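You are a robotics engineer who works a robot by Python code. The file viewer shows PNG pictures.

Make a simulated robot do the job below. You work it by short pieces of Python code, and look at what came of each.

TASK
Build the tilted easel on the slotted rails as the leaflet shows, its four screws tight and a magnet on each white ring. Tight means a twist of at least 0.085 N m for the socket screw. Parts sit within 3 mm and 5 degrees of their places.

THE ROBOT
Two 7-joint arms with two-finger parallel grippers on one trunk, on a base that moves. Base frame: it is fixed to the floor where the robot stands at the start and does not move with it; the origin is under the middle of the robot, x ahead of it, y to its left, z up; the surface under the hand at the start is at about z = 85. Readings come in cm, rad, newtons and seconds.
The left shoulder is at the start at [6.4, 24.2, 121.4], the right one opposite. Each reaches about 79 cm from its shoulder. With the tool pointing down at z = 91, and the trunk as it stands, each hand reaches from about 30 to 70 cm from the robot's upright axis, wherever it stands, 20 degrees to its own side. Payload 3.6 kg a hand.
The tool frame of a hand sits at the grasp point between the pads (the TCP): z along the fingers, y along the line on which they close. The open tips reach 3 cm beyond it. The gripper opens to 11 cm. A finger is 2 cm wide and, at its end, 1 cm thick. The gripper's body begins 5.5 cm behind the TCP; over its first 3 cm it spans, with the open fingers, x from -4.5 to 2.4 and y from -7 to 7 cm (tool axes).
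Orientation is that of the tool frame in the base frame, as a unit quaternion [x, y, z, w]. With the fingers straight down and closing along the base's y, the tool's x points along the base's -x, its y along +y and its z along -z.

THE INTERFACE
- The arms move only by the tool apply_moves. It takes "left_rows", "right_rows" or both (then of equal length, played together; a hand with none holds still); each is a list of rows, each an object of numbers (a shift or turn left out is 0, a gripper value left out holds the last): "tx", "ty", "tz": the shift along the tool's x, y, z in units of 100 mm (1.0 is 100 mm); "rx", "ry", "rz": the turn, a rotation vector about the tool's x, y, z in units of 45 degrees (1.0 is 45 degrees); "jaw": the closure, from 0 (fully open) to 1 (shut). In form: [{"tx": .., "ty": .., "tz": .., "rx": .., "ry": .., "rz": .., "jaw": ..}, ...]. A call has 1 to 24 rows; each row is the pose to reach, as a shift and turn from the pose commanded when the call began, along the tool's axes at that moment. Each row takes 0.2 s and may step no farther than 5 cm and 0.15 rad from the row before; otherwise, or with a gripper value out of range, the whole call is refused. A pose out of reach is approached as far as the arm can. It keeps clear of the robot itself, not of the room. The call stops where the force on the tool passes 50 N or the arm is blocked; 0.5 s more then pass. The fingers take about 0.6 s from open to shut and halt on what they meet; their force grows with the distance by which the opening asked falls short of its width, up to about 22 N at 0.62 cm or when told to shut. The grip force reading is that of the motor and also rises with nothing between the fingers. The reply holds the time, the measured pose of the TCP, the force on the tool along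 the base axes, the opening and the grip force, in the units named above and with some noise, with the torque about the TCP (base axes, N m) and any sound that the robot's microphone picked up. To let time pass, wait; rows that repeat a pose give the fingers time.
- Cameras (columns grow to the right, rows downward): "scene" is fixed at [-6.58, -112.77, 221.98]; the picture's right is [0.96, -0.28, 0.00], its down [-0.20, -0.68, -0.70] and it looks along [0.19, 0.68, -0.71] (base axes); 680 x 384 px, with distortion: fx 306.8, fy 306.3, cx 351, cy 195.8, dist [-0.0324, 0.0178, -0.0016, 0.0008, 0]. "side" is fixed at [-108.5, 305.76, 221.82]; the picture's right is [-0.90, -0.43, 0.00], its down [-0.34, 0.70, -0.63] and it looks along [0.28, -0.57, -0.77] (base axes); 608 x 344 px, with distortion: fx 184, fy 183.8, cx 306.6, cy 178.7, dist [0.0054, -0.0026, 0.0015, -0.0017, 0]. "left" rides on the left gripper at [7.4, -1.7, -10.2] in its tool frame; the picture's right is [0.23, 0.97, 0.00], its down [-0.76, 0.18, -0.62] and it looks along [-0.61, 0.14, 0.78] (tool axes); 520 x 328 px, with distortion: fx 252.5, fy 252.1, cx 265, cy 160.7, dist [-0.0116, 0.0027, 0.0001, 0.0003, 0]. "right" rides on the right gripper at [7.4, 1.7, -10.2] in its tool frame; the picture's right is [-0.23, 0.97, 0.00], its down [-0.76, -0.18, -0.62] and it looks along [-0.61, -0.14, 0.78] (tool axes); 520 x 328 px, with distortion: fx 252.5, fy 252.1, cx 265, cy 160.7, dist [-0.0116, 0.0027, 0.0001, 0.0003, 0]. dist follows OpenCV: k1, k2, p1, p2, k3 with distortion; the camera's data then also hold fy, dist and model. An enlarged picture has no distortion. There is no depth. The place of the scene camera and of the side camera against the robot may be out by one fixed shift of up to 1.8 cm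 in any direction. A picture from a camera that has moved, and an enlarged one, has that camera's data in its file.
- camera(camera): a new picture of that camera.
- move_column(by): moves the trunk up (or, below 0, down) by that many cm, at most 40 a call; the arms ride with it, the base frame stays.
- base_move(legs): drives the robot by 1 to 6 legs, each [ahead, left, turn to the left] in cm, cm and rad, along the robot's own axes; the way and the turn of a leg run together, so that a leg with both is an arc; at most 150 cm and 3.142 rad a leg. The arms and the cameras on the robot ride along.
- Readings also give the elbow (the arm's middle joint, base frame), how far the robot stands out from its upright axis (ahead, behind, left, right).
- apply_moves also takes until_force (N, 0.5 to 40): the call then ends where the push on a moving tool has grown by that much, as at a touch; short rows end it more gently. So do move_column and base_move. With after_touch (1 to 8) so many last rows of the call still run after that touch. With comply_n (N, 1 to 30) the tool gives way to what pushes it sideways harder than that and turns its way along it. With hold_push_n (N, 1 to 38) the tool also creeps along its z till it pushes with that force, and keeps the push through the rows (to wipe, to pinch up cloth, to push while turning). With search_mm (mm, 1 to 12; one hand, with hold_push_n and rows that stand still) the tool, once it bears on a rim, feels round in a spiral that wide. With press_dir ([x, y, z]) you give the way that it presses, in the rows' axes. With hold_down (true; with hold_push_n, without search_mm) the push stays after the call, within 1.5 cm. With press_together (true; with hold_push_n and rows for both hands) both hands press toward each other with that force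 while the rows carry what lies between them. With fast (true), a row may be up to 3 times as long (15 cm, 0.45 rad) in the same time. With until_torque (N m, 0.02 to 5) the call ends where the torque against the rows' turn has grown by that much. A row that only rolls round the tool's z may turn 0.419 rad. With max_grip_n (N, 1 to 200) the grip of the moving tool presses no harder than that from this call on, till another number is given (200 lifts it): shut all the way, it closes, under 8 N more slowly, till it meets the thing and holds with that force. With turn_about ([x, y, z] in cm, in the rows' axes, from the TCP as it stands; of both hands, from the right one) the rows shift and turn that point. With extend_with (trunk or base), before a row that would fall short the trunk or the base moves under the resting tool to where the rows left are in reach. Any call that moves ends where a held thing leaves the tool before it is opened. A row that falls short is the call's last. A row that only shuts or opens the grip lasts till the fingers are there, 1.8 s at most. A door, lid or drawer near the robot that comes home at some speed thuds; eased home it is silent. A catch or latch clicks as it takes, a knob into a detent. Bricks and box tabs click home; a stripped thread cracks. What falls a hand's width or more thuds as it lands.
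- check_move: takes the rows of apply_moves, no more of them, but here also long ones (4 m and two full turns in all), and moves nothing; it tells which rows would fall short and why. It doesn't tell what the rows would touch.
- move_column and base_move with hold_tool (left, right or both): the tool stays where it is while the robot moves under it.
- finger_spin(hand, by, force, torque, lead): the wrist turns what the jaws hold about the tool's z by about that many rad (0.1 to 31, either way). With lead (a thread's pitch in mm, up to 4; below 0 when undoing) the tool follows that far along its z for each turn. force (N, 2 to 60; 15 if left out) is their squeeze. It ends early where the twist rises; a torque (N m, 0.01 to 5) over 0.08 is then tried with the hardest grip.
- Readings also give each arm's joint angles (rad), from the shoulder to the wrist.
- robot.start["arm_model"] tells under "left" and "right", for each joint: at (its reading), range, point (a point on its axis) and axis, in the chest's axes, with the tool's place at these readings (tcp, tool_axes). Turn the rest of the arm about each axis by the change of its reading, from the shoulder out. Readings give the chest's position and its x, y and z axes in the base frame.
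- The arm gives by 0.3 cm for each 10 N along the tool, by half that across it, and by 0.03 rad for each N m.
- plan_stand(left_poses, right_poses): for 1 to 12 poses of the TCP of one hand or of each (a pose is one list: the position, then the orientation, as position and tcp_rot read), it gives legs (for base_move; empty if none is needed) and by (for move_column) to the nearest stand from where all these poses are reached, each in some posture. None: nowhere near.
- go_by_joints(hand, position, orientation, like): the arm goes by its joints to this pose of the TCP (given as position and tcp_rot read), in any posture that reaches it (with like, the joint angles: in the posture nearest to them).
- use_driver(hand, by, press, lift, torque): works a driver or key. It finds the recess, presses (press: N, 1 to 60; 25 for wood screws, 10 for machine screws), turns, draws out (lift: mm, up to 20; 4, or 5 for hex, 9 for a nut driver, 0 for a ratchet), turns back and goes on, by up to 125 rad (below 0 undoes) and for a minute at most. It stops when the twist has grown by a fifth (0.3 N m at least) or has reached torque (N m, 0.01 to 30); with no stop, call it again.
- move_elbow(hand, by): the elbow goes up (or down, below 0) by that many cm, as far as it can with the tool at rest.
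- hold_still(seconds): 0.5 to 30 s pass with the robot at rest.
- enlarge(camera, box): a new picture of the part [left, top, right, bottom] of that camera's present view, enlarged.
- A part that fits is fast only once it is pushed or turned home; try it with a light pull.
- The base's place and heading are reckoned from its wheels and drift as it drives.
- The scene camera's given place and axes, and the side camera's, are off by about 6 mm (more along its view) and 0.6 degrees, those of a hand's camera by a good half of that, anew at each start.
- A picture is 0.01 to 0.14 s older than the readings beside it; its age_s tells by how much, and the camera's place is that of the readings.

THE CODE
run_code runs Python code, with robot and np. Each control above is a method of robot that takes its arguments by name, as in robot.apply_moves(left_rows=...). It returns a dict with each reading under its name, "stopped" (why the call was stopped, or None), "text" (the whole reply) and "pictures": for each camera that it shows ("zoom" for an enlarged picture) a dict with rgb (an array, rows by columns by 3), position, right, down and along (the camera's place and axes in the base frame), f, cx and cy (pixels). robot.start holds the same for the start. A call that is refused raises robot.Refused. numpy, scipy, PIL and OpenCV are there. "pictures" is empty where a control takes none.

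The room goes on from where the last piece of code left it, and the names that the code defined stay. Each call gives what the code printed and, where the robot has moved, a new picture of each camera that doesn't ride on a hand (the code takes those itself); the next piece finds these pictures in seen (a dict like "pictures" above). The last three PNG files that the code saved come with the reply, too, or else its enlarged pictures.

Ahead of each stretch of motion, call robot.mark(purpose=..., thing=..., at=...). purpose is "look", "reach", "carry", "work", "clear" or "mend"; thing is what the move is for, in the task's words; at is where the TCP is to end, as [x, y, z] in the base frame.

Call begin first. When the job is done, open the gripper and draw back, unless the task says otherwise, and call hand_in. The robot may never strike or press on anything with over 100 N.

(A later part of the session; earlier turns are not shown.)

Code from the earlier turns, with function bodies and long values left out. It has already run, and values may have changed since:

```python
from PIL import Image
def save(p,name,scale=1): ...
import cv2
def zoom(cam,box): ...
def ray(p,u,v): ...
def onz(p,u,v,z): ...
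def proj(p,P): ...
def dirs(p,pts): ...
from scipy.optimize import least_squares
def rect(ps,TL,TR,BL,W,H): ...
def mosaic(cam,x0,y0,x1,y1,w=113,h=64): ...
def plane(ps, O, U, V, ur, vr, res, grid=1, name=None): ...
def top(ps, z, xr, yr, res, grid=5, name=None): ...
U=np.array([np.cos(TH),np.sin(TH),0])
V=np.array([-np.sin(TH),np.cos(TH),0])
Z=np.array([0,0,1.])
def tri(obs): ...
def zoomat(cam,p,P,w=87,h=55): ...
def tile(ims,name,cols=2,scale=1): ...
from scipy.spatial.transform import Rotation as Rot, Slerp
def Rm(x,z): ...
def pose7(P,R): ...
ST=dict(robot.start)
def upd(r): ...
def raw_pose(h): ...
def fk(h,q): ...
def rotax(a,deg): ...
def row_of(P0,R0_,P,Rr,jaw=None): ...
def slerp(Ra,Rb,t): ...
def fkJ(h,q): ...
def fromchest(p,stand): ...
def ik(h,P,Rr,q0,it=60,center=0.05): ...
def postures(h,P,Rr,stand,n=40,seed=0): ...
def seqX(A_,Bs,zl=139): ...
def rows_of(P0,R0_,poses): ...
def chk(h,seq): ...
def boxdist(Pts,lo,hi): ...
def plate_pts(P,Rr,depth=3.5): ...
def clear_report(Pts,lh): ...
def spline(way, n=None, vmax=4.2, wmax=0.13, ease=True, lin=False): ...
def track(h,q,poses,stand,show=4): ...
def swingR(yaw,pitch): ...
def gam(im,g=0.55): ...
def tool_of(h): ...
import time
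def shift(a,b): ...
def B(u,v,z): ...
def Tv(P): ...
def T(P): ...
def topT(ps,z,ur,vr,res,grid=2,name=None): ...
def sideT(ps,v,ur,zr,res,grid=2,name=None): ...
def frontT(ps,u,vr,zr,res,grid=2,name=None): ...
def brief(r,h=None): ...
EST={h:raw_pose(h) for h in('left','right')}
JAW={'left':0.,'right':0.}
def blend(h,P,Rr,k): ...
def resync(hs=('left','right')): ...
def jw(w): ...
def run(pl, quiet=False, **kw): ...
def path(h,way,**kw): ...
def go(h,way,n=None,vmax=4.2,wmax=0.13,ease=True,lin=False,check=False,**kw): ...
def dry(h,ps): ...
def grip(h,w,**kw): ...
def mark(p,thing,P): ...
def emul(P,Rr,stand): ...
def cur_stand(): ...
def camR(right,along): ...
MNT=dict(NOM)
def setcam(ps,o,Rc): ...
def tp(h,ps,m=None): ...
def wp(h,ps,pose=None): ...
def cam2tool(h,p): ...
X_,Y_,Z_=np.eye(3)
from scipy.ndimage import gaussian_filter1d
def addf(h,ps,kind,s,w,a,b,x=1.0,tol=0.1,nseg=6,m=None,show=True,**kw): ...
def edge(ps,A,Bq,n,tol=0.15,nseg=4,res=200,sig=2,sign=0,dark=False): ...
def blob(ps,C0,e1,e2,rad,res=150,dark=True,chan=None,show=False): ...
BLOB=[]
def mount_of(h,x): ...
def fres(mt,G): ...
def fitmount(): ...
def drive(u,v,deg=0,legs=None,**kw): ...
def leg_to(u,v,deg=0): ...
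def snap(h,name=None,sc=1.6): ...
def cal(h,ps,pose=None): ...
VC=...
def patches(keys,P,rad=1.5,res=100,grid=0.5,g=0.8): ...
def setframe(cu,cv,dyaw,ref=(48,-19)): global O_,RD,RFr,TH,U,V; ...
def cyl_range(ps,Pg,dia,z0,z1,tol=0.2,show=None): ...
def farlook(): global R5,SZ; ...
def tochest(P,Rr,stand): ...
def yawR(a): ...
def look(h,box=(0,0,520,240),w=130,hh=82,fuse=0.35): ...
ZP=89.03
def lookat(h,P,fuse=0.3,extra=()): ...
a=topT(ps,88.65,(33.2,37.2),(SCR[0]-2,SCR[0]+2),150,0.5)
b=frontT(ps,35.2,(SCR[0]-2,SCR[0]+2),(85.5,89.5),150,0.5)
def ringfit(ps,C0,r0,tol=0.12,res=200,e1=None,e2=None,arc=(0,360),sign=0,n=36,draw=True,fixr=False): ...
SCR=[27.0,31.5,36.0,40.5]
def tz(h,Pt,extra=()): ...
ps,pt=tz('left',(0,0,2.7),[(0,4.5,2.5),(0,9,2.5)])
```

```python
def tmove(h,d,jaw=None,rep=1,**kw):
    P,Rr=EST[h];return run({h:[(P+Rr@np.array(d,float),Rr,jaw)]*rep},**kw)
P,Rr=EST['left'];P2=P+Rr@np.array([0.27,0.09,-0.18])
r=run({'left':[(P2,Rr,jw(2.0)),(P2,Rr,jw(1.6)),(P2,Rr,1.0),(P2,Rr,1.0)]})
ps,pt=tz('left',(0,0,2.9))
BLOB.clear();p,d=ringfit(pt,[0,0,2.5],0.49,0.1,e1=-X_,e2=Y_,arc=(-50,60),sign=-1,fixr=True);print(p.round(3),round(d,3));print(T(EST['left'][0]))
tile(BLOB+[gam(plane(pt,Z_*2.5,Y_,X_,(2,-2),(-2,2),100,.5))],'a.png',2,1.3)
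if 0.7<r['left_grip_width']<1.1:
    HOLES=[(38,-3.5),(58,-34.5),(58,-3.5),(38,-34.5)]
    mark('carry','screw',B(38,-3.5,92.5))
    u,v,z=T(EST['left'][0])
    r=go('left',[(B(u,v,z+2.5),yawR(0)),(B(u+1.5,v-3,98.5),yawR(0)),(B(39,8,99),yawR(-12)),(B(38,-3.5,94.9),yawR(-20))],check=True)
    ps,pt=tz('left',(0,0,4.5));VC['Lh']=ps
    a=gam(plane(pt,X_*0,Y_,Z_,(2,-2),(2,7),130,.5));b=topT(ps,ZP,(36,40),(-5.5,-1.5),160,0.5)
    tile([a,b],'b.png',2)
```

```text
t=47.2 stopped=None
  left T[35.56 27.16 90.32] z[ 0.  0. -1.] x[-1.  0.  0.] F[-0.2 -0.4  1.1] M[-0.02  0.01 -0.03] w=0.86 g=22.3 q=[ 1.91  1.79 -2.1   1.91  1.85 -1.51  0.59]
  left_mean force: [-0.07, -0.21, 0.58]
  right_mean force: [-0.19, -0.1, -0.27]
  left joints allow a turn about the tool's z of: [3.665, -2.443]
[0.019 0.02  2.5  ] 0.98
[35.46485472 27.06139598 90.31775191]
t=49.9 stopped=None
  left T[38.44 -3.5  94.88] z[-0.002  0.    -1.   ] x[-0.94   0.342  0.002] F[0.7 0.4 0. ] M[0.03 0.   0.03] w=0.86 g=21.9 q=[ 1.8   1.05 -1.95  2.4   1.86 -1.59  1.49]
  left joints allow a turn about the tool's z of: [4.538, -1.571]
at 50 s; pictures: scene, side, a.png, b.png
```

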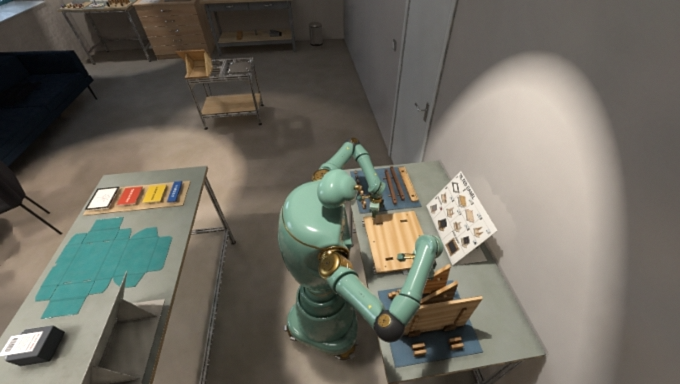

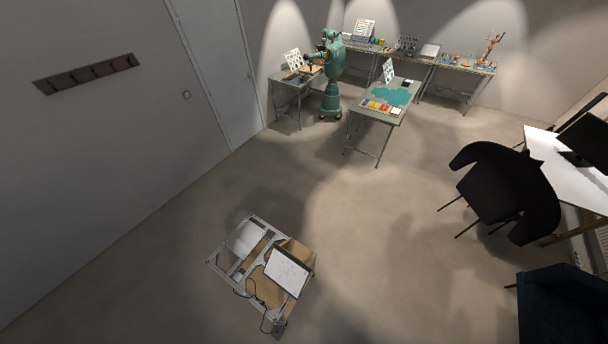

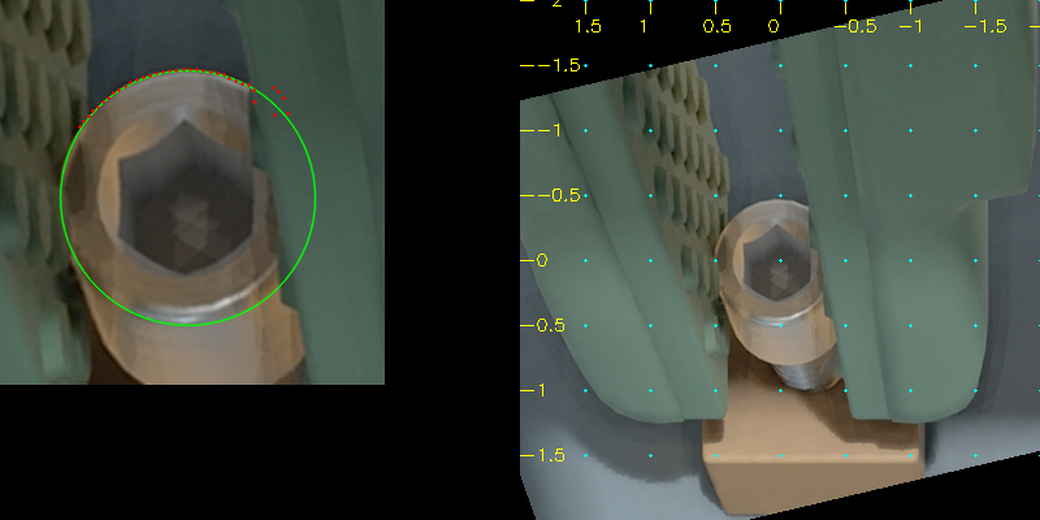

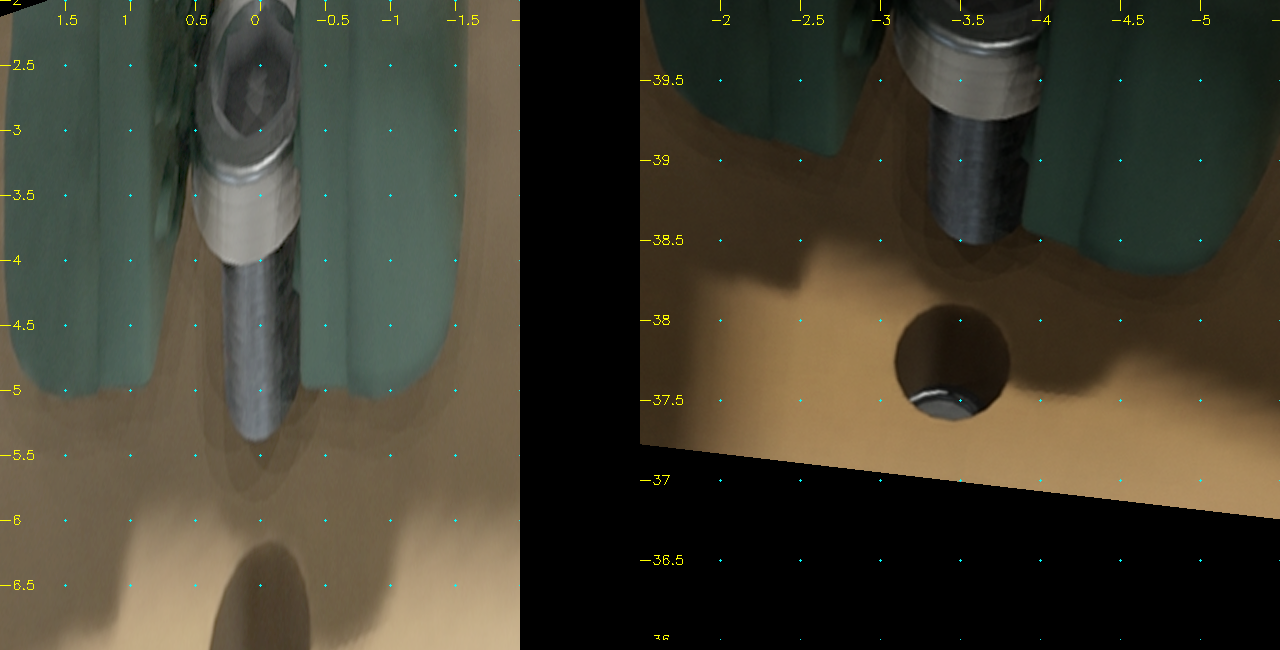

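```python
def edge2(ps,A,Bq,n,tol,res=100,seglen=0.6):
    # n points from the wood face outward; returns points, quality
    A=np.array(A,float);Bq=np.array(Bq,float);Ln=np.linalg.norm(Bq-A);e=(Bq-A)/Ln;n=np.array(n,float);m=10
    im=plane(ps,A,n,e,(-tol-m/res,tol+m/res),(0,Ln),res,0).astype(float);out=[]
    nseg=max(1,int(Ln/seglen))
    for k,part in enumerate(np.array_split(im,nseg)):
        if (part.sum(2)==0).any(): continue
        pr0=part.mean(0)
        if ((pr0[:,1]>pr0[:,0]*1.18)).any(): continue
        pr=255*(pr0/255)**0.5;g=np.linalg.norm(gaussian_filter1d(pr,1.5,axis=0,order=1),axis=1)
        gi=g[m-3:-(m-3)];pk=[i for i in range(1,len(gi)-1) if gi[i]>=gi[i-1] and gi[i]>gi[i+1] and gi[i]>max(2.0,0.4*gi.max())]
        if not pk: continue
        i=pk[0]+m-3;c=pr0[max(i-6,0)]
        if not(c[0]>c[1]>c[2] and c[0]>1.3*c[2]): continue
        den=g[i-1]-2*g[i]+g[i+1];d=i+np.clip(0.5*(g[i-1]-g[i+1])/den if den<0 else 0,-1,1)
        out.append(A+e*Ln*(k+.5)/nseg+n*(-tol-m/res+d/res))
    return out
def plate_lines(slots=(0,1,2,3),outer=True):
    Ls=[]
    for k,(cu,cv) in enumerate([(41,-7.5),(55,-7.5),(41,-30.5),(55,-30.5)]):
        if k not in slots: continue
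        a,b=2.035,0.785
        Ls+=[(B(cu-a+.3,cv+s*b,ZP),B(cu+a-.3,cv+s*b,ZP),-s*V) for s in(-1,1)]+[(B(cu+s*a,cv-b+.25,ZP),B(cu+s*a,cv+b-.25,ZP),-s*U) for s in(-1,1)]
    if outer:
        for s in(-1,1):
            Ls+=[(B(u,-19+s*18,ZP),B(u+4,-19+s*18,ZP),s*V) for u in np.arange(33.5,60,5)]
            Ls+=[(B(48+s*15,v,ZP),B(48+s*15,v+4,ZP),s*U) for v in np.arange(-36,-4,5)]
    return Ls
def register(ps,lines,tols=(0.6,0.15),rs=0.004,ts=0.4,verbose=True,maxd=45):
    o0=ps[0]['position'].copy();Rc0=np.stack([ps[0]['right'],ps[0]['down'],ps[0]['along']],1);x=np.zeros(6)
    for tol in tols:
        Q=Rot.from_rotvec(x[3:]).as_matrix();cur=setcam(ps,o0+x[:3],Q@Rc0);obs=[]
        for A,Bq,n in lines:
            if np.linalg.norm((A+Bq)/2-o0)>maxd: continue
            q=[proj(p,np.array([A,Bq])) for p in cur]
            if not any(((a[:,0]>0)&(a[:,0]<520)&(a[:,1]>0)&(a[:,1]<328)).any() for a in q): continue
            for P in edge2(cur,A,Bq,n,tol):
                d=Q.T@(P-cur[0]['position']);obs.append((A,(Bq-A)/np.linalg.norm(Bq-A),d/np.linalg.norm(d)))
        As,Es,Ds=[np.array(a) for a in zip(*obs)]
        def f(x):
            d=Rot.from_rotvec(x[3:]).apply(Ds);n=np.cross(d,Es);n/=np.linalg.norm(n,axis=1)[:,None]
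            return np.r_[((As-o0-x[:3])*n).sum(1)/0.02,x[:3]/ts,x[3:]/rs]
        s=least_squares(f,x,loss='soft_l1');s=least_squares(f,s.x,loss='cauchy');x=s.x
    sd=np.sqrt(np.diag(np.linalg.inv(s.jac.T@s.jac+1e-9*np.eye(6))));rr=np.abs(s.fun[:-6])
    if verbose: print('reg n=%d inl=%d med=%.3f dt'%(len(rr),(rr<2).sum(),np.median(rr)*.02),Tv(x[:3]).round(3),'dr',np.degrees(Tv(x[3:])).round(2),'sd',sd[:3].round(3),np.degrees(sd[3:]).round(2))
    return setcam(ps,o0+x[:3],Rot.from_rotvec(x[3:]).as_matrix()@Rc0)
def pose_from(h,ps):
    Rc=np.stack([ps[0]['right'],ps[0]['down'],ps[0]['along']],1);Rr=Rc@MNT[h][1].T;return ps[0]['position']-Rr@MNT[h][0],Rr
ps=look('left',fuse=0);t0=time.time()
pr_=register(ps,plate_lines());print(time.time()-t0)
P,Rr=pose_from('left',pr_);print('tool',T(P).round(3),Tv(Rr.T).round(4),'EST',T(EST['left'][0]).round(3))
BLOB.clear();p,d=ringfit(pr_,B(38,-3.5,ZP),0.355,0.15);print(T(p).round(3),d)
topT(pr_,ZP,(32,60),(-26,2),40,1,'a.png');
```

```text
reg n=40 inl=39 med=0.002 dt [ 0.244 -0.059  0.041] dr [-0.02  0.02  0.18] sd [0.055 0.067 0.048] [0.22 0.21 0.06]
3.857900381088257
tool [38.479 -3.552 94.957] [[-0.9408  0.3389  0.0008]
 [ 0.3389  0.9408 -0.0008]
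 [-0.001  -0.0004 -1.    ]] EST [38.237 -3.514 94.919]
[37.99  -3.494 89.03 ] 0.7221037143967018
at 50 s; pictures: a.png
```

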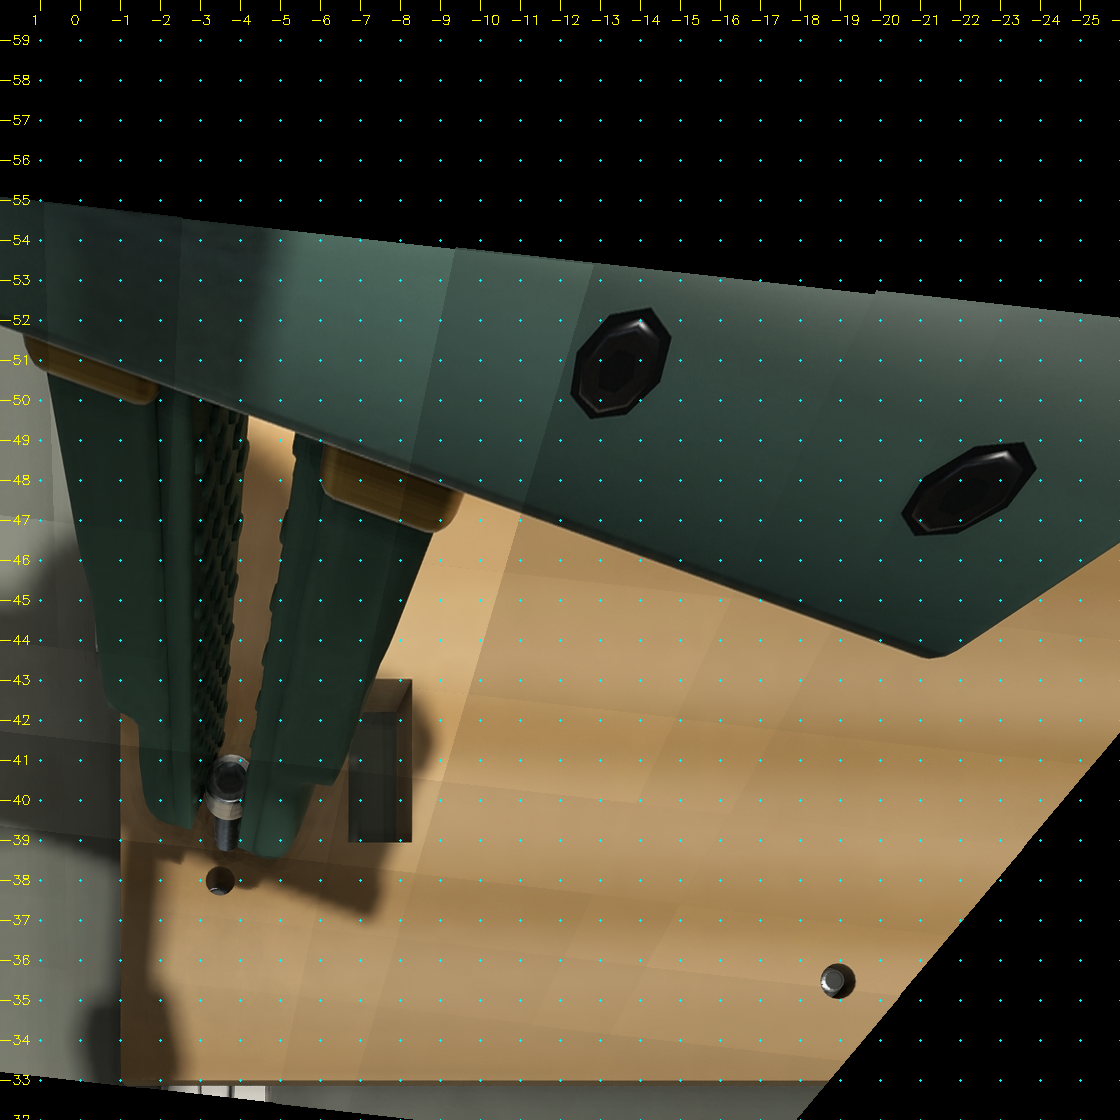

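```python
EST['left']=pose_from('left',pr_)
def run(pl,quiet=False,**kw):
    n=len(next(iter(pl.values())));k=0;nch=int(np.ceil(n/24));sz=int(np.ceil(n/nch))
    while k<n:
        args={h+'_rows':rows_of(*EST[h],pl[h][k:k+sz]) for h in pl}
        r=upd(robot.apply_moves(**args,**kw))
        odd=r['stopped'] is not None or any(a in kw for a in('hold_push_n','comply_n','search_mm'))
        for h in pl:
            last=pl[h][k:k+sz][-1]
            if len(last)>2 and last[2] is not None: JAW[h]=last[2]
            P,Rr=raw_pose(h)
            if odd or np.linalg.norm(P-last[0])>0.9: EST[h]=(P,Rr)
            else:
                dist=np.linalg.norm(EST[h][0]-last[0]);EST[h]=(last[0],last[1]);blend(h,P,Rr,0.1 if dist<3 else 0.4 if dist<10 else 0.75)
        if r['stopped'] is not None: break
        k+=sz
    if not quiet: brief(r,next(iter(pl)) if len(pl)==1 else None)
    return r
def brief(r,h=None):
    out=['t=%.1f stopped=%s'%(r.get('time_s',-1),r['stopped'])]
    for k in(['left','right'] if h is None else [h]):
        P=np.array(r[k+'_position']);Rr=Rot.from_quat(r[k+'_tcp_rot']).as_matrix()
        out.append('%s T%s z%s x%s F%s M%s w=%.2f g=%.1f q=%s'%(k,T(P).round(2),Tv(Rr[:,2]).round(3),Tv(Rr[:,0]).round(3),Tv(np.array(r[k+'_wrist_force'])).round(1),Tv(np.array(r[k+'_torque'])).round(2),r[k+'_grip_width'],r[k+'_grasp_force'],np.round(r[k+'_joint angles'],2)))
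    known=set(robot.start.keys())
    for k,v in r.items():
        if k not in known and 'joints allow' not in k and not(h and k.startswith('left' if h=='right' else 'right')): out.append('%s: %s'%(k,v))
    print('\n  '.join(out))
def fix(h,lines=None,**kw):
    ps=register(look(h,fuse=0),lines or plate_lines(),**kw);EST[h]=pose_from(h,ps);print('tool',T(EST[h][0]).round(3),'z',Tv(EST[h][1][:,2]).round(4),'x',Tv(EST[h][1][:,0]).round(4));return ps
Rr=yawR(-20);off=Rr@np.array([0.02,0.02,0])
r=go('left',[(B(38,-3.5,94.2)-off,Rr)],vmax=0.6)
ps=fix('left')
```

```text
t=50.5 stopped=None
  left T[37.91 -3.4  94.19] z[-0.002 -0.002 -1.   ] x[-0.94   0.342  0.001] F[-1.  -0.4 -0.8] M[-0.04  0.01  0.03] w=0.86 g=21.6 q=[ 1.78  1.06 -1.96  2.41  1.82 -1.58  1.5 ]
reg n=38 inl=38 med=0.001 dt [0.028 0.095 0.092] dr [ 0.03  0.01 -0.03] sd [0.05  0.066 0.05 ] [0.22 0.2  0.06]
tool [38.028 -3.417 94.29 ] z [-0.0003  0.0003 -1.    ] x [-0.9395  0.3425  0.0004]
at 51 s; pictures: scene, side, 567_zoom.png, 568_zoom.png, 569_zoom.png
```

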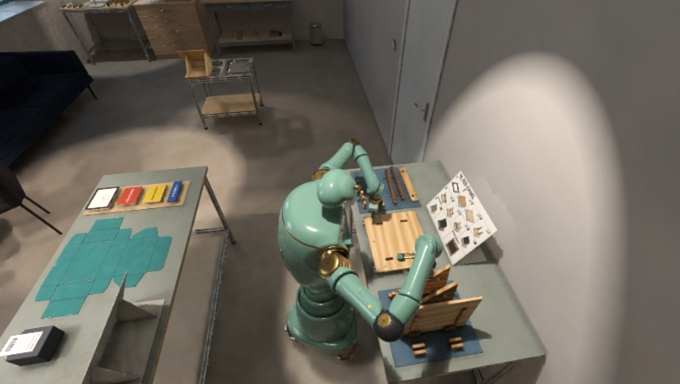

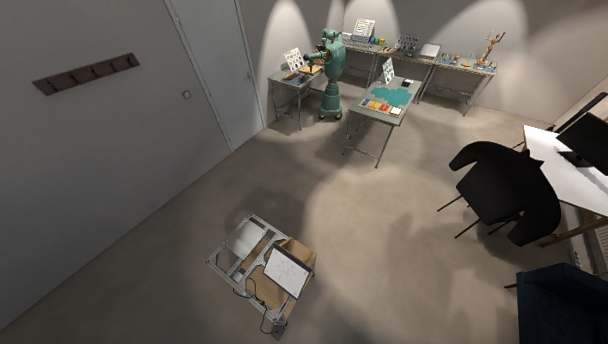

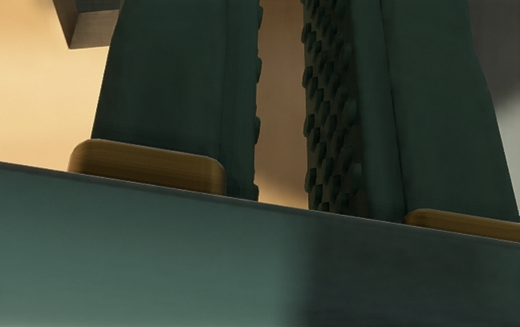

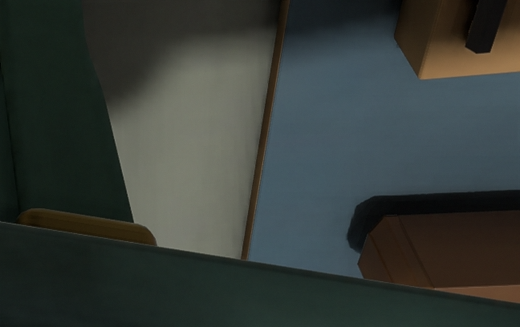

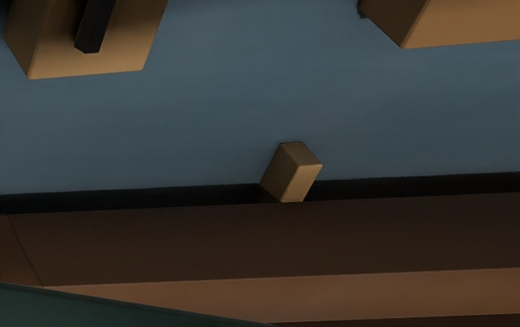

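```python
def tiny(): Image.fromarray(np.zeros((4,4,3),np.uint8)).save('t.png')
Rr=EST['left'][1]
r=go('left',[(B(38,-3.5,94.1)-off,Rr),(B(38,-3.5,92.1)-off,Rr)],vmax=0.22,lin=True,ease=False,until_force=3)
ps=fix('left')
ps2,pt=tz('left',(0,0,3.0))
tile([gam(plane(pt,X_*0,Y_,Z_,(2,-2),(1,6),100,.5)),topT(ps,ZP,(35.5,40.5),(-6,-1),100,0.5)],'a.png',2)
```

```text
t=53.1 stopped=stopped in row 10 (left hand): the force on the tool changed by as much as was asked; the commanded pose now lies on the row's line, as far along as the tool got
  left T[37.82 -3.57 92.49] z[ 0.002 -0.    -1.   ] x[-0.94   0.342 -0.002] F[ 4.1 -1.4 -1.9] M[-0.04 -0.12 -0.05] w=0.85 g=22.4 q=[ 1.73  1.05 -1.97  2.4   1.75 -1.56  1.5 ]
  stopped in row 10 (left hand): the force on the tool changed by as much as was asked; the commanded pose now lies on the row's line, as far along as the tool got
reg n=35 inl=32 med=0.001 dt [0.168 0.097 0.022] dr [ 0.03 -0.02  0.01] sd [0.044 0.06  0.05 ] [0.23 0.21 0.07]
tool [37.995 -3.464 92.515] z [ 0.0024  0.0004 -1.    ] x [-0.94    0.3413 -0.0021]
at 53 s; pictures: scene, side, a.png
```

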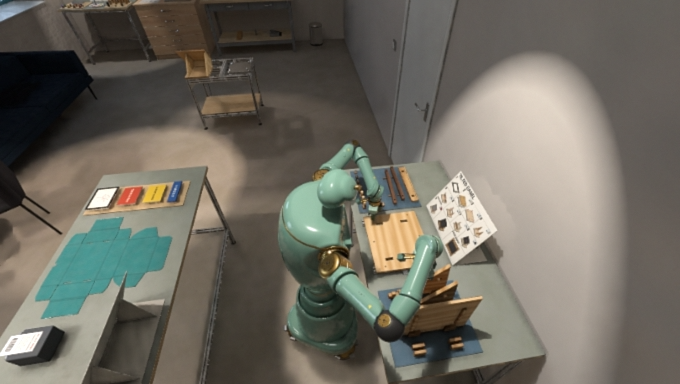

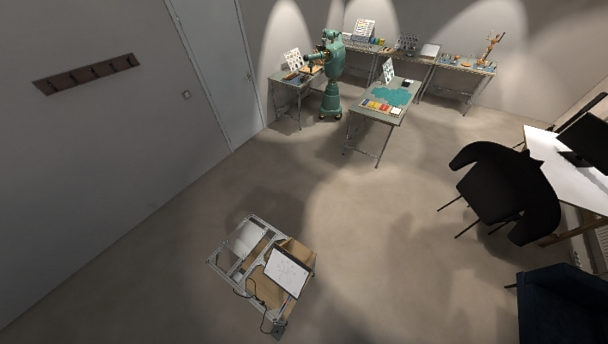

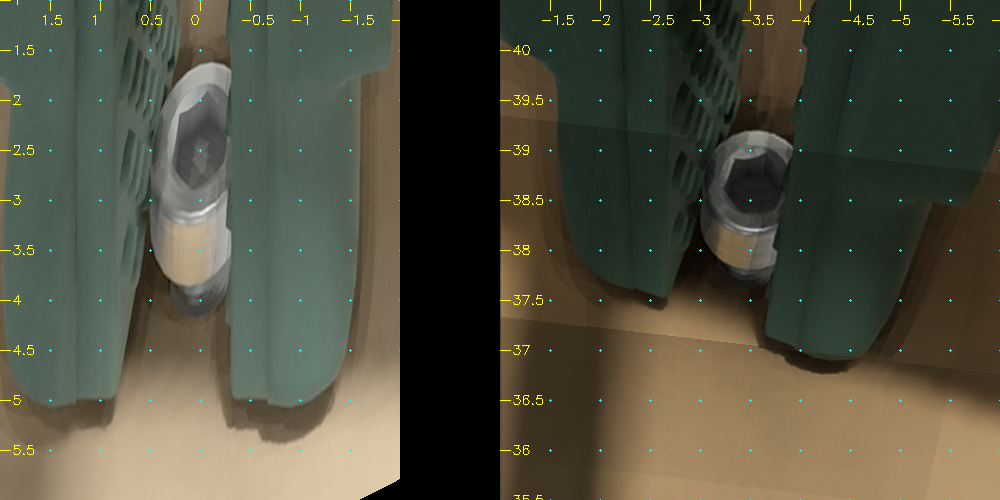

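```python
P,Rr=EST['left'];P2=P+0.11*U-0.03*V
r=run({'left':[(P2,Rr),(P2-0.06*Z,Rr),(P2-0.12*Z,Rr),(P2-0.12*Z,Rr),(P2-0.12*Z,Rr)]})
print(Tv(np.array(r['left_mean force'])))
ps=fix('left')
ps2,pt=tz('left',(0,0,3.0))
BLOB.clear();p,d=ringfit(pt,[0,0,2.5],0.49,0.1,e1=-X_,e2=Y_,arc=(-30,80),sign=-1,fixr=True);print(p.round(3),round(d,3))
tile([gam(plane(pt,X_*0,Y_,Z_,(2,-2),(1,6),100,.5)),topT(ps,ZP,(35.5,40.5),(-6,-1),100,0.5),BLOB[0]],'a.png',3)
```

```text
t=54.2 stopped=None
  left T[37.82 -3.57 92.49] z[ 0.  0. -1.] x[-0.94   0.342  0.   ] F[ 3.3 -0.3  1.7] M[ 0.01 -0.13  0.01] w=0.85 g=22.2 q=[ 1.73  1.05 -1.97  2.4   1.75 -1.56  1.5 ]
  left_mean force: [3.8, -1.17, 1.58]
[ 3.9096723  -0.72343796  1.58      ]
reg n=35 inl=32 med=0.001 dt [-0.057  0.035  0.088] dr [ 0.03  0.01 -0.04] sd [0.043 0.06  0.049] [0.22 0.2  0.07]
tool [37.991 -3.46  92.509] z [ 0.0027  0.0003 -1.    ] x [-0.9399  0.3414 -0.0025]
[-0.072  0.009  2.5  ] 0.98
at 54 s; pictures: scene, side, a.png
```

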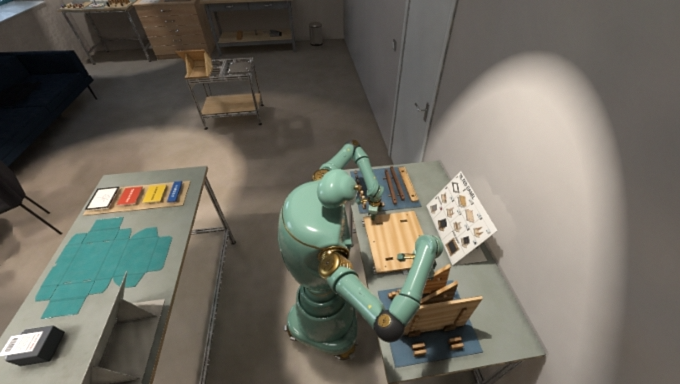

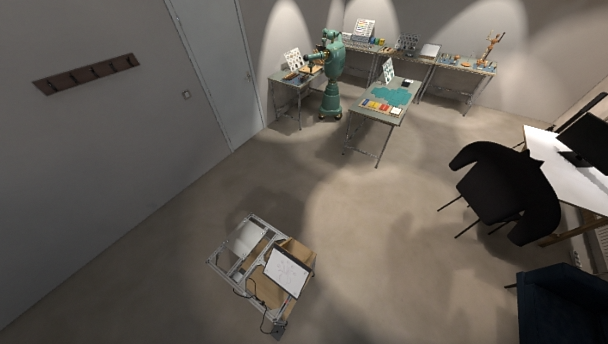

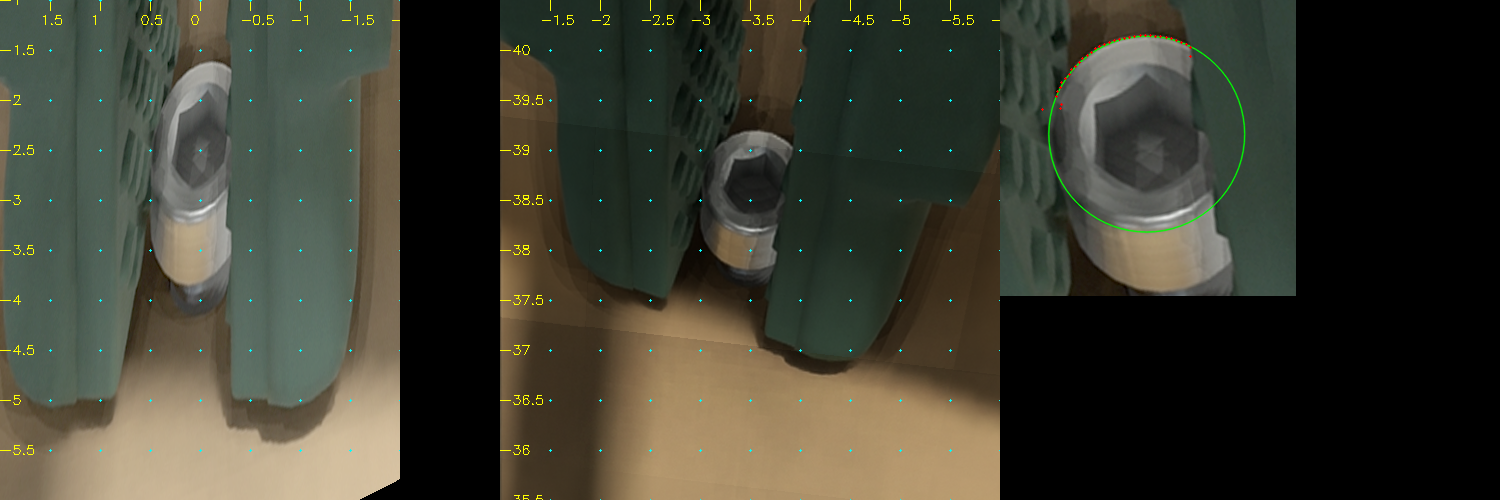

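```python
mark('work','screw',B(38,-3.5,92.1))
r=upd(robot.finger_spin(hand='left',by=31,lead=1.0,torque=0.15));resync(['left']);JAW['left']=jw(r['left_grip_width']);brief(r,'left');print(r['text'][-700:])
ps=fix('left')
ps2,pt=tz('left',(0,0,3.0))
tile([gam(plane(pt,X_*0,Y_,Z_,(2,-2),(1,6),100,.5)),topT(ps,ZP,(35.5,40.5),(-6,-1),100,0.5)],'a.png',2)
```

```text
t=117.1 stopped=None
  left T[37.86 -3.43 92.3 ] z[-0.001  0.006 -1.   ] x[ 0.162 -0.987 -0.006] F[-0.1 -0.4 -0.1] M[ 0.   -0.01  0.03] w=1.58 g=0.1 q=[ 1.18  1.07 -1.37  2.39  1.83 -1.92 -2.63]
  left_mean force: [-0.27, -0.16, -0.49]
  fingers rolled: 23.038
  strokes: 8
-1.368, 2.391, 1.833, -1.92, -2.628]
left_elbow: [30.22, 20.19, 111.96]
right_position: [36.85, -61.54, 116.96]
right_tcp_rot: [0.061, 0.998, 0.001, 0.0]
right_wrist_force: [0.0, -0.5, -0.4]
right_mean force: [0.11, 0.03, 0.07]
right_torque: [0.0, 0.02, -0.02]
right_grip_width: 4.5
right_grasp_force: 0.1
right_joint angles: [2.292, 1.136, -1.73, 2.073, 2.766, -2.224, 1.758]
right_elbow: [16.21, -80.63, 128.76]
trunk travel left (down, up): [-32.1, 44.2]
robot x, y, heading: [2.3, -27.06, -0.116]
stands out: [43.7, 29.3, 56.6, 58.1]
chest position: [6.99, -27.92, 120.81]
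chest axes: [[0.9848, -0.1155, -0.1299], [0.1165, 0.9932, 0.0], [0.129, -0.0152, 0.9915]]
fingers rolled: 23.038
strokes: 8
reg n=38 inl=38 med=0.002 dt [ 0.25  -0.078 -0.069] dr [-0.07  0.02  0.01] sd [0.067 0.038 0.046] [0.18 0.16 0.11]
tool [38.102 -3.524 92.224] z [-0.0012  0.0044 -1.    ] x [ 0.1619 -0.9868 -0.0046]
at 117 s; pictures: scene, side, a.png
```

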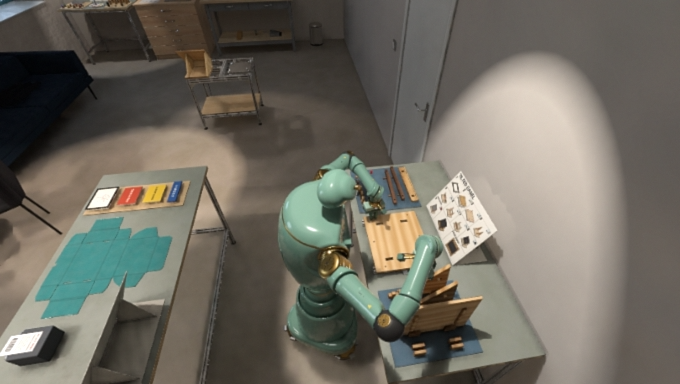

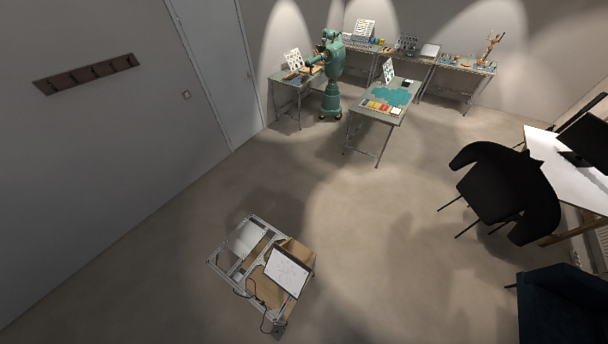

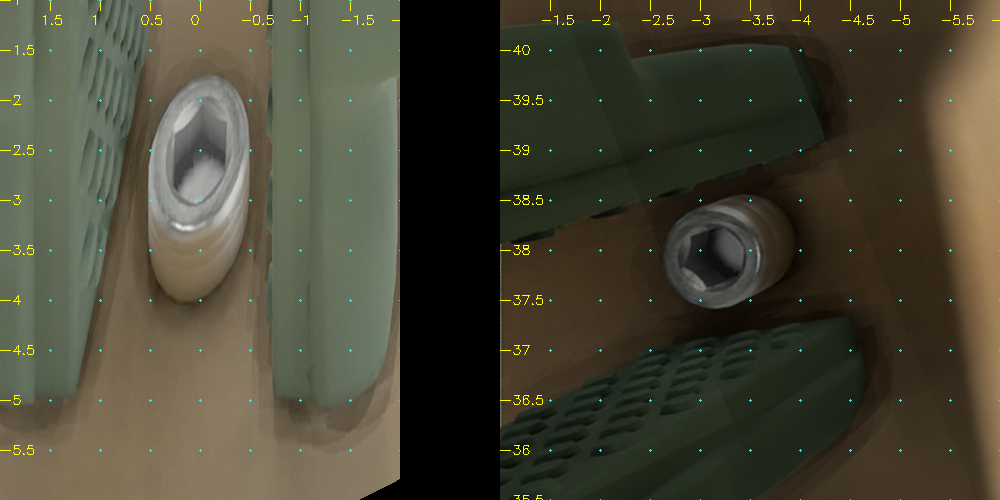

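```python
print(r['text'][:200])
r=upd(robot.finger_spin(hand='left',by=12,lead=1.0,torque=0.15));resync(['left']);JAW['left']=jw(r['left_grip_width']);brief(r,'left');print(r['text'][:300])
ps=fix('left')
ps2,pt=tz('left',(0,0,3.0))
tile([gam(plane(pt,X_*0,Y_,Z_,(2,-2),(1,6),100,.5)),gam(topT(ps,ZP,(35.5,40.5),(-6,-1),100,0.5),.7)],'a.png',2)
```

```text
time_s: 117.1
left_position: [37.32, -8.12, 92.3]
left_tcp_rot: [0.723, -0.69, -0.002, -0.002]
left_wrist_force: [-0.1, -0.4, -0.1]
left_mean force: [-0.27, -0.16, -0.49]
left_torque: [0.0, -0.01, 0.0
t=148.5 stopped=it turns too hard, or the strokes slip, at about 0.09 N m
  left T[37.94 -3.38 92.39] z[ 0.001 -0.004 -1.   ] x[ 0.986  0.169 -0.   ] F[-0.7 -1.2  0.4] M[-0.02  0.01  0.  ] w=1.59 g=0.1 q=[ 1.24  1.08 -1.43  2.39  1.82 -1.87 -1.08]
  left_mean force: [-0.12, -0.04, 0.16]
  fingers rolled: 4.259
  strokes: 4
time_s: 148.5
left_position: [37.41, -8.08, 92.39]
left_tcp_rot: [1.0, 0.027, 0.0, 0.002]
left_wrist_force: [-0.8, -1.1, 0.4]
left_mean force: [-0.12, -0.04, 0.16]
left_torque: [-0.02, 0.01, 0.0]
left_grip_width: 1.59
left_grasp_force: 0.1
left_joint angles: [1.236, 1.08, -1.431, 2.393, 1.819, -1.86
reg n=38 inl=35 med=0.004 dt [ 0.293 -0.225 -0.138] dr [ 0.34  0.3  -0.57] sd [0.078 0.06  0.036] [0.19 0.25 0.13]
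tool [38.154 -3.481 92.272] z [-0.0047  0.002  -1.    ] x [ 0.9873  0.159  -0.0044]
at 149 s; pictures: scene, side, a.png
```

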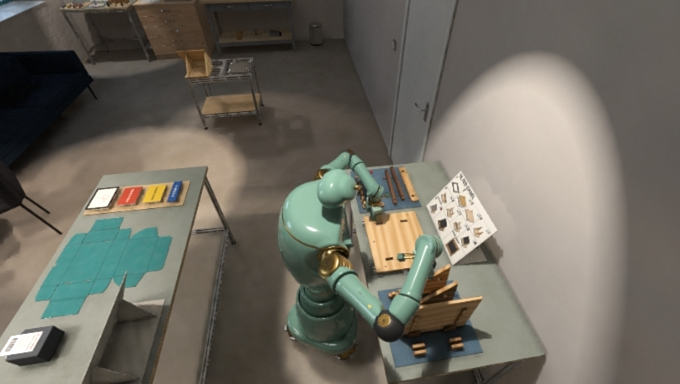

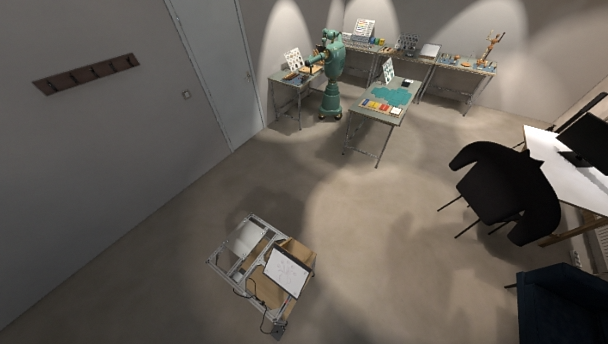

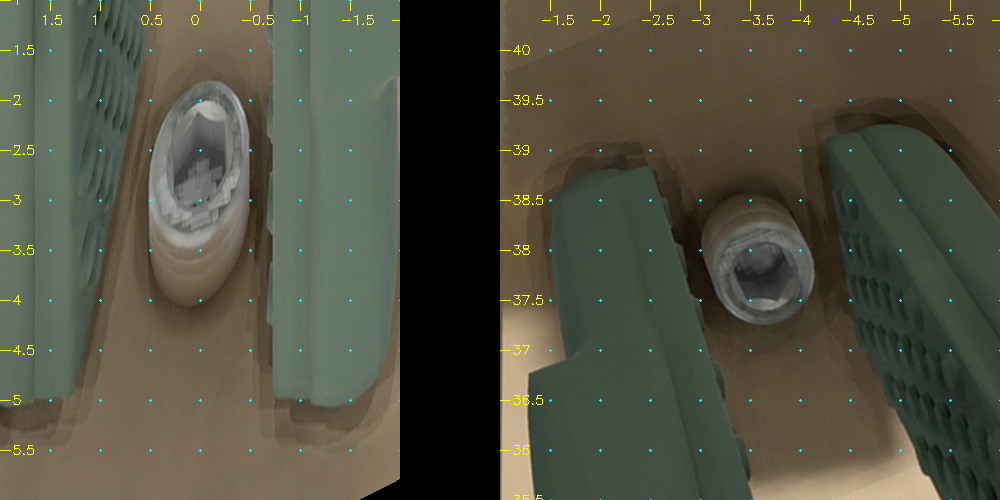

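```python
def yaw_of(h): x=Tv(EST[h][1][:,0]);return np.degrees(np.arctan2(-x[1],-x[0]))
def unwrap_yaw(h,y_target_ref):
    return None
def cur_yaw_left():
    # yaw continuous with joint 7 (joint 7 rises with yaw)
    y=yaw_of('left');q=np.array(ST['left_joint angles']);st=cur_stand();P=EST['left'][0]
    best=None
    for yy in(y-360,y,y+360):
        qq=q.copy();qq[6]-=np.radians(yy);p,Rc,_,_=fkJ('left',qq)
        if -0.5<qq[6]<3.4: best=yy
    return best if best is not None else y
def to_screw(k):
    u,v,z=T(EST['left'][0]);y0=cur_yaw_left();print('yaw',y0)
    mark('clear','screw',B(u,v,z+3))
    tv=SCR[k];f=lambda t:yawR(y0*(1-t))
    way=[(B(u,v,z+2.5),f(0.02),jw(1.7)),(B(u+(40-u)*.35,v+(tv-v)*.3,98.5),f(.35),jw(2.2)),(B(u+(39-u)*.8,v+(tv-v)*.68,98.5),f(.72),jw(2.4)),(B(35.8,tv-0.6,95),f(.99),jw(2.4)),(B(35.55,tv,92),f(1),jw(2.4)),(B(35.55,tv,90.35),f(1),jw(2.4))]
    ps=path('left',way,wmax=0.145,vmax=4.4);c=dry('left',ps);print(len(ps),c)
    if 'every' not in c: return None
    mark('reach','screw',B(35.55,tv,90.3));return run({'left':ps})
def measure_head(k):
    ps,pt=tz('left',(0,0,2.7),[(0,4.5,2.5)]);BLOB.clear();o=MNT['left'][0]
    p0,d=blob(pt,[0,0,2.5],Y_,X_,0.9,60,dark=False,chan=lambda im:im[...,2]-np.abs(im[...,0]-im[...,2])*2.5-np.abs(im[...,1]-im[...,2])*2.5)
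    best=None
    for dx in(-.35,0,.35):
        for dy in(-.3,0,.3):
            p,d=ringfit(pt,[dx,dy,2.5],0.49,0.2,e1=-X_,e2=Y_,arc=(-80,100),sign=-1,draw=False,n=24)
            if abs(d-0.98)<0.05: best=(best or [])+[np.r_[p,d]]
    m=np.median(best,0);BLOB.clear()
    p,d=ringfit(pt,m[:3],m[3]/2,0.05,e1=-X_,e2=Y_,arc=(-85,105),sign=-1);s1=0.98/d
    zr=T(EST['left'][0])[2]-87.8;s2=(zr-o[2])/(2.5-o[2]);print('n',len(best),p.round(3),round(d,3),'scale dia %.4f z %.4f'%(s1,s2))
    s=0.5*s1+0.5*s2;H=o+(p-o)*s;print('head',H.round(3))
    tile(BLOB+[gam(plane(pt,Z_*2.5,Y_,X_,(2,-2),(-2,2),70,.5))],'a.png',2);return H
r=to_screw(1)
if r: H=measure_head(1)
```

```text
yaw -170.73151968738594
24 every row is in reach
t=153.8 stopped=None
  left T[35.23 31.67 90.03] z[ 0.004 -0.004 -1.   ] x[-1.    -0.012 -0.004] F[0.2 0.2 0. ] M[ 0.01 -0.01  0.03] w=2.39 g=0.0 q=[ 1.3   1.75 -1.62  1.75  1.94 -1.31  0.37]
n 4 [-0.244 -0.175  2.5  ] 0.995 scale dia 0.9845 z 0.9850
head [-0.129 -0.199  2.312]
at 154 s; pictures: scene, side, a.png
```

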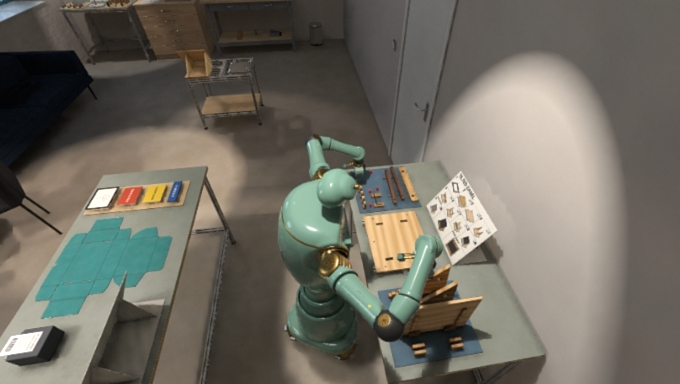

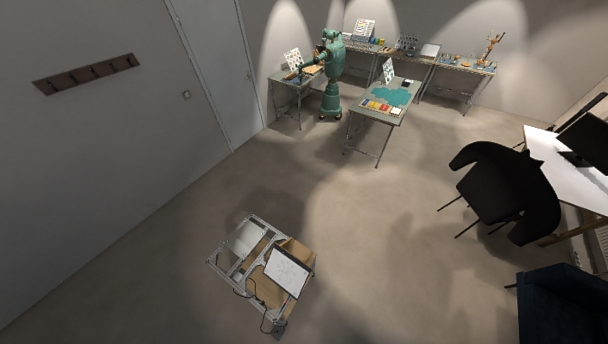

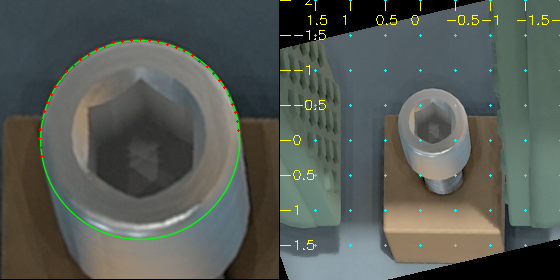

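```python
def take_screw(H,k,yaw=-20):
    P,Rr=EST['left'];P2=P+Rr@(H-np.array([0,0,2.47]))
    r=run({'left':[(P2,Rr,jw(2.0)),(P2,Rr,jw(1.6)),(P2,Rr,1.0)]},quiet=True)
    print('w',r['left_grip_width'],r['left_grasp_force'])
    if not 0.7<r['left_grip_width']<1.1: return None
    hu,hv=HOLES[k];mark('carry','screw',B(hu,hv,92.5))
    u,v,z=T(EST['left'][0])
    way=[(B(u,v,z+2.5),yawR(0)),(B(u+2.5,v-4,98.3),yawR(0)),(B((hu+42)/2 if hu>50 else 41,(hv+v)/2-3,99),yawR(yaw*.6)),(B(hu,hv+1.5,96.5),yawR(yaw)),(B(hu,hv,94.6),yawR(yaw))]
    return go('left',way,check=True)
def screw_tip():
    ps,pt=tz('left',(0,0,4.3));BLOB.clear()
    p,d=ringfit(pt,[0,0,2.47],0.49,0.12,e1=-X_,e2=Y_,arc=(-30,80),sign=-1,fixr=True)
    e,ds=edge(pt,[0,0.3,4.15],[0,0.3,5.0],Y_,0.12,2);e2,ds2=edge(pt,[0,0.03,5.36],[0,-0.03,5.36],Z_,0.35,1)
    print('head',p.round(3),'shank side',ds.round(3),'tip z',e2[0][2].round(3))
    return p,gam(plane(pt,X_*0,Y_,Z_,(1.5,-1.5),(1.5,6.5),100,.5))
def aim(k):
    keep=EST['left'];p,im=screw_tip();ps=fix('left');hu,hv=HOLES[k]
    c,d=ringfit(ps,B(hu,hv,ZP),0.36,0.12);print('hole',T(c).round(3),round(d,3))
    tile([im,gam(topT(ps,ZP,(hu-2.5,hu+2.5),(hv-2.5,hv+2.5),100,0.5),.7)],'a.png',2);return p
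r=take_screw(H,1)
if r: hp=aim(1)
```

```text
w 0.88 22.2
t=159.2 stopped=None
  left T[ 57.85 -35.05  94.8 ] z[ 0.002 -0.    -1.   ] x[-0.941  0.34  -0.002] F[-0.5  0.3  0.4] M[ 0.01 -0.03  0.02] w=0.88 g=22.2 q=[ 1.49 -0.18 -1.44  0.91  1.92 -1.92  1.35]
head [-0.094 -0.023  2.47 ] shank side [0.034 0.045] tip z 5.47
reg n=38 inl=38 med=0.003 dt [-0.001 -0.091  0.075] dr [ 0.05  0.04 -0.1 ] sd [0.057 0.063 0.035] [0.18 0.17 0.15]
tool [ 57.86  -35.035  94.828] z [ 0.0016  0.0006 -1.    ] x [-0.9397  0.3419 -0.0013]
hole [ 58.001 -34.508  89.03 ] 0.732
at 159 s; pictures: scene, side, a.png
```

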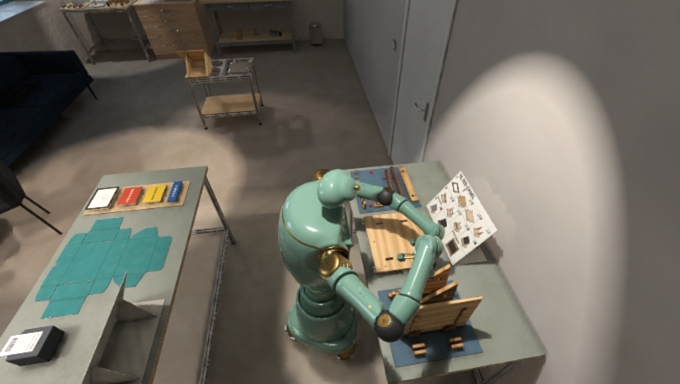

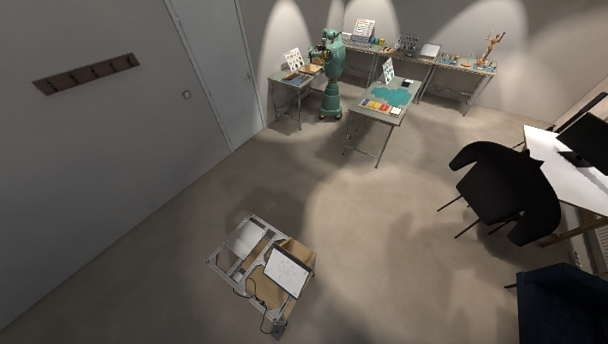

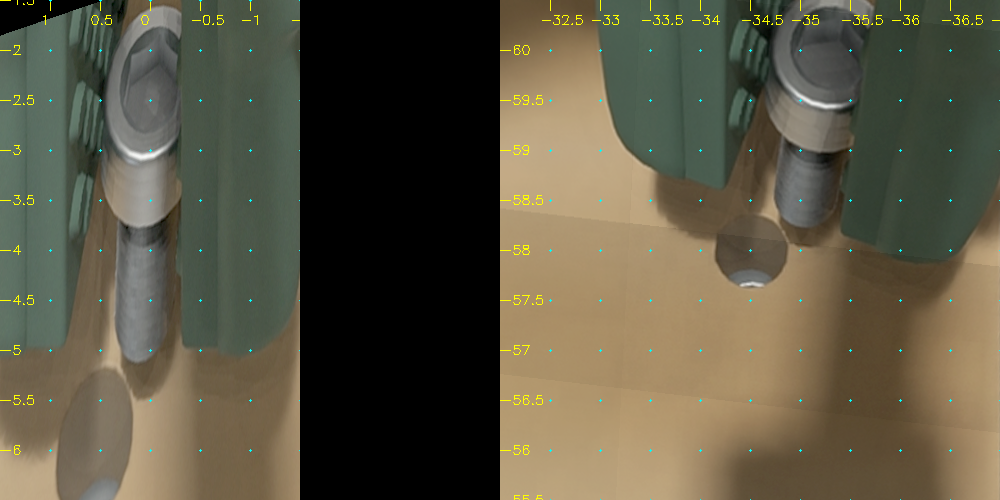

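```python
psR=register(look('right',(300,0,520,180),87,55,fuse=0),plate_lines(),maxd=70)
psL=wp('left',tz('left',(0,0,4.3))[0])
def viewplane(ps,P,rad=1.2,res=200,grid=0.25):
    o=ps[0]['position'];d=P-o;d/=np.linalg.norm(d);e1=np.cross(d,Z);e1/=np.linalg.norm(e1);e2=np.cross(e1,d)
    return gam(plane(ps,P,e1,e2,(-rad,rad),(rad,-rad),res,grid),.7),(o,P,e1,e2)
def vray(vp,a,b): return (vp[0],vp[1]+a*vp[2]+b*vp[3])
P,Rr=EST['left'];Ptip=P+Rr@np.array([0,0,4.9])
a,va=viewplane(psL,Ptip,1.5,200,.5);b,vb=viewplane(psR,Ptip,1.5,200,.5);tile([a,b],'a.png',2);print(T(Ptip))
```

```text
reg n=47 inl=46 med=0.003 dt [ 0.019 -0.071 -0.137] dr [ 0.18  0.   -0.06] sd [0.122 0.102 0.102] [0.14 0.13 0.07]
[ 57.86041605 -35.03196517  89.91753012]
at 159 s; pictures: a.png
```

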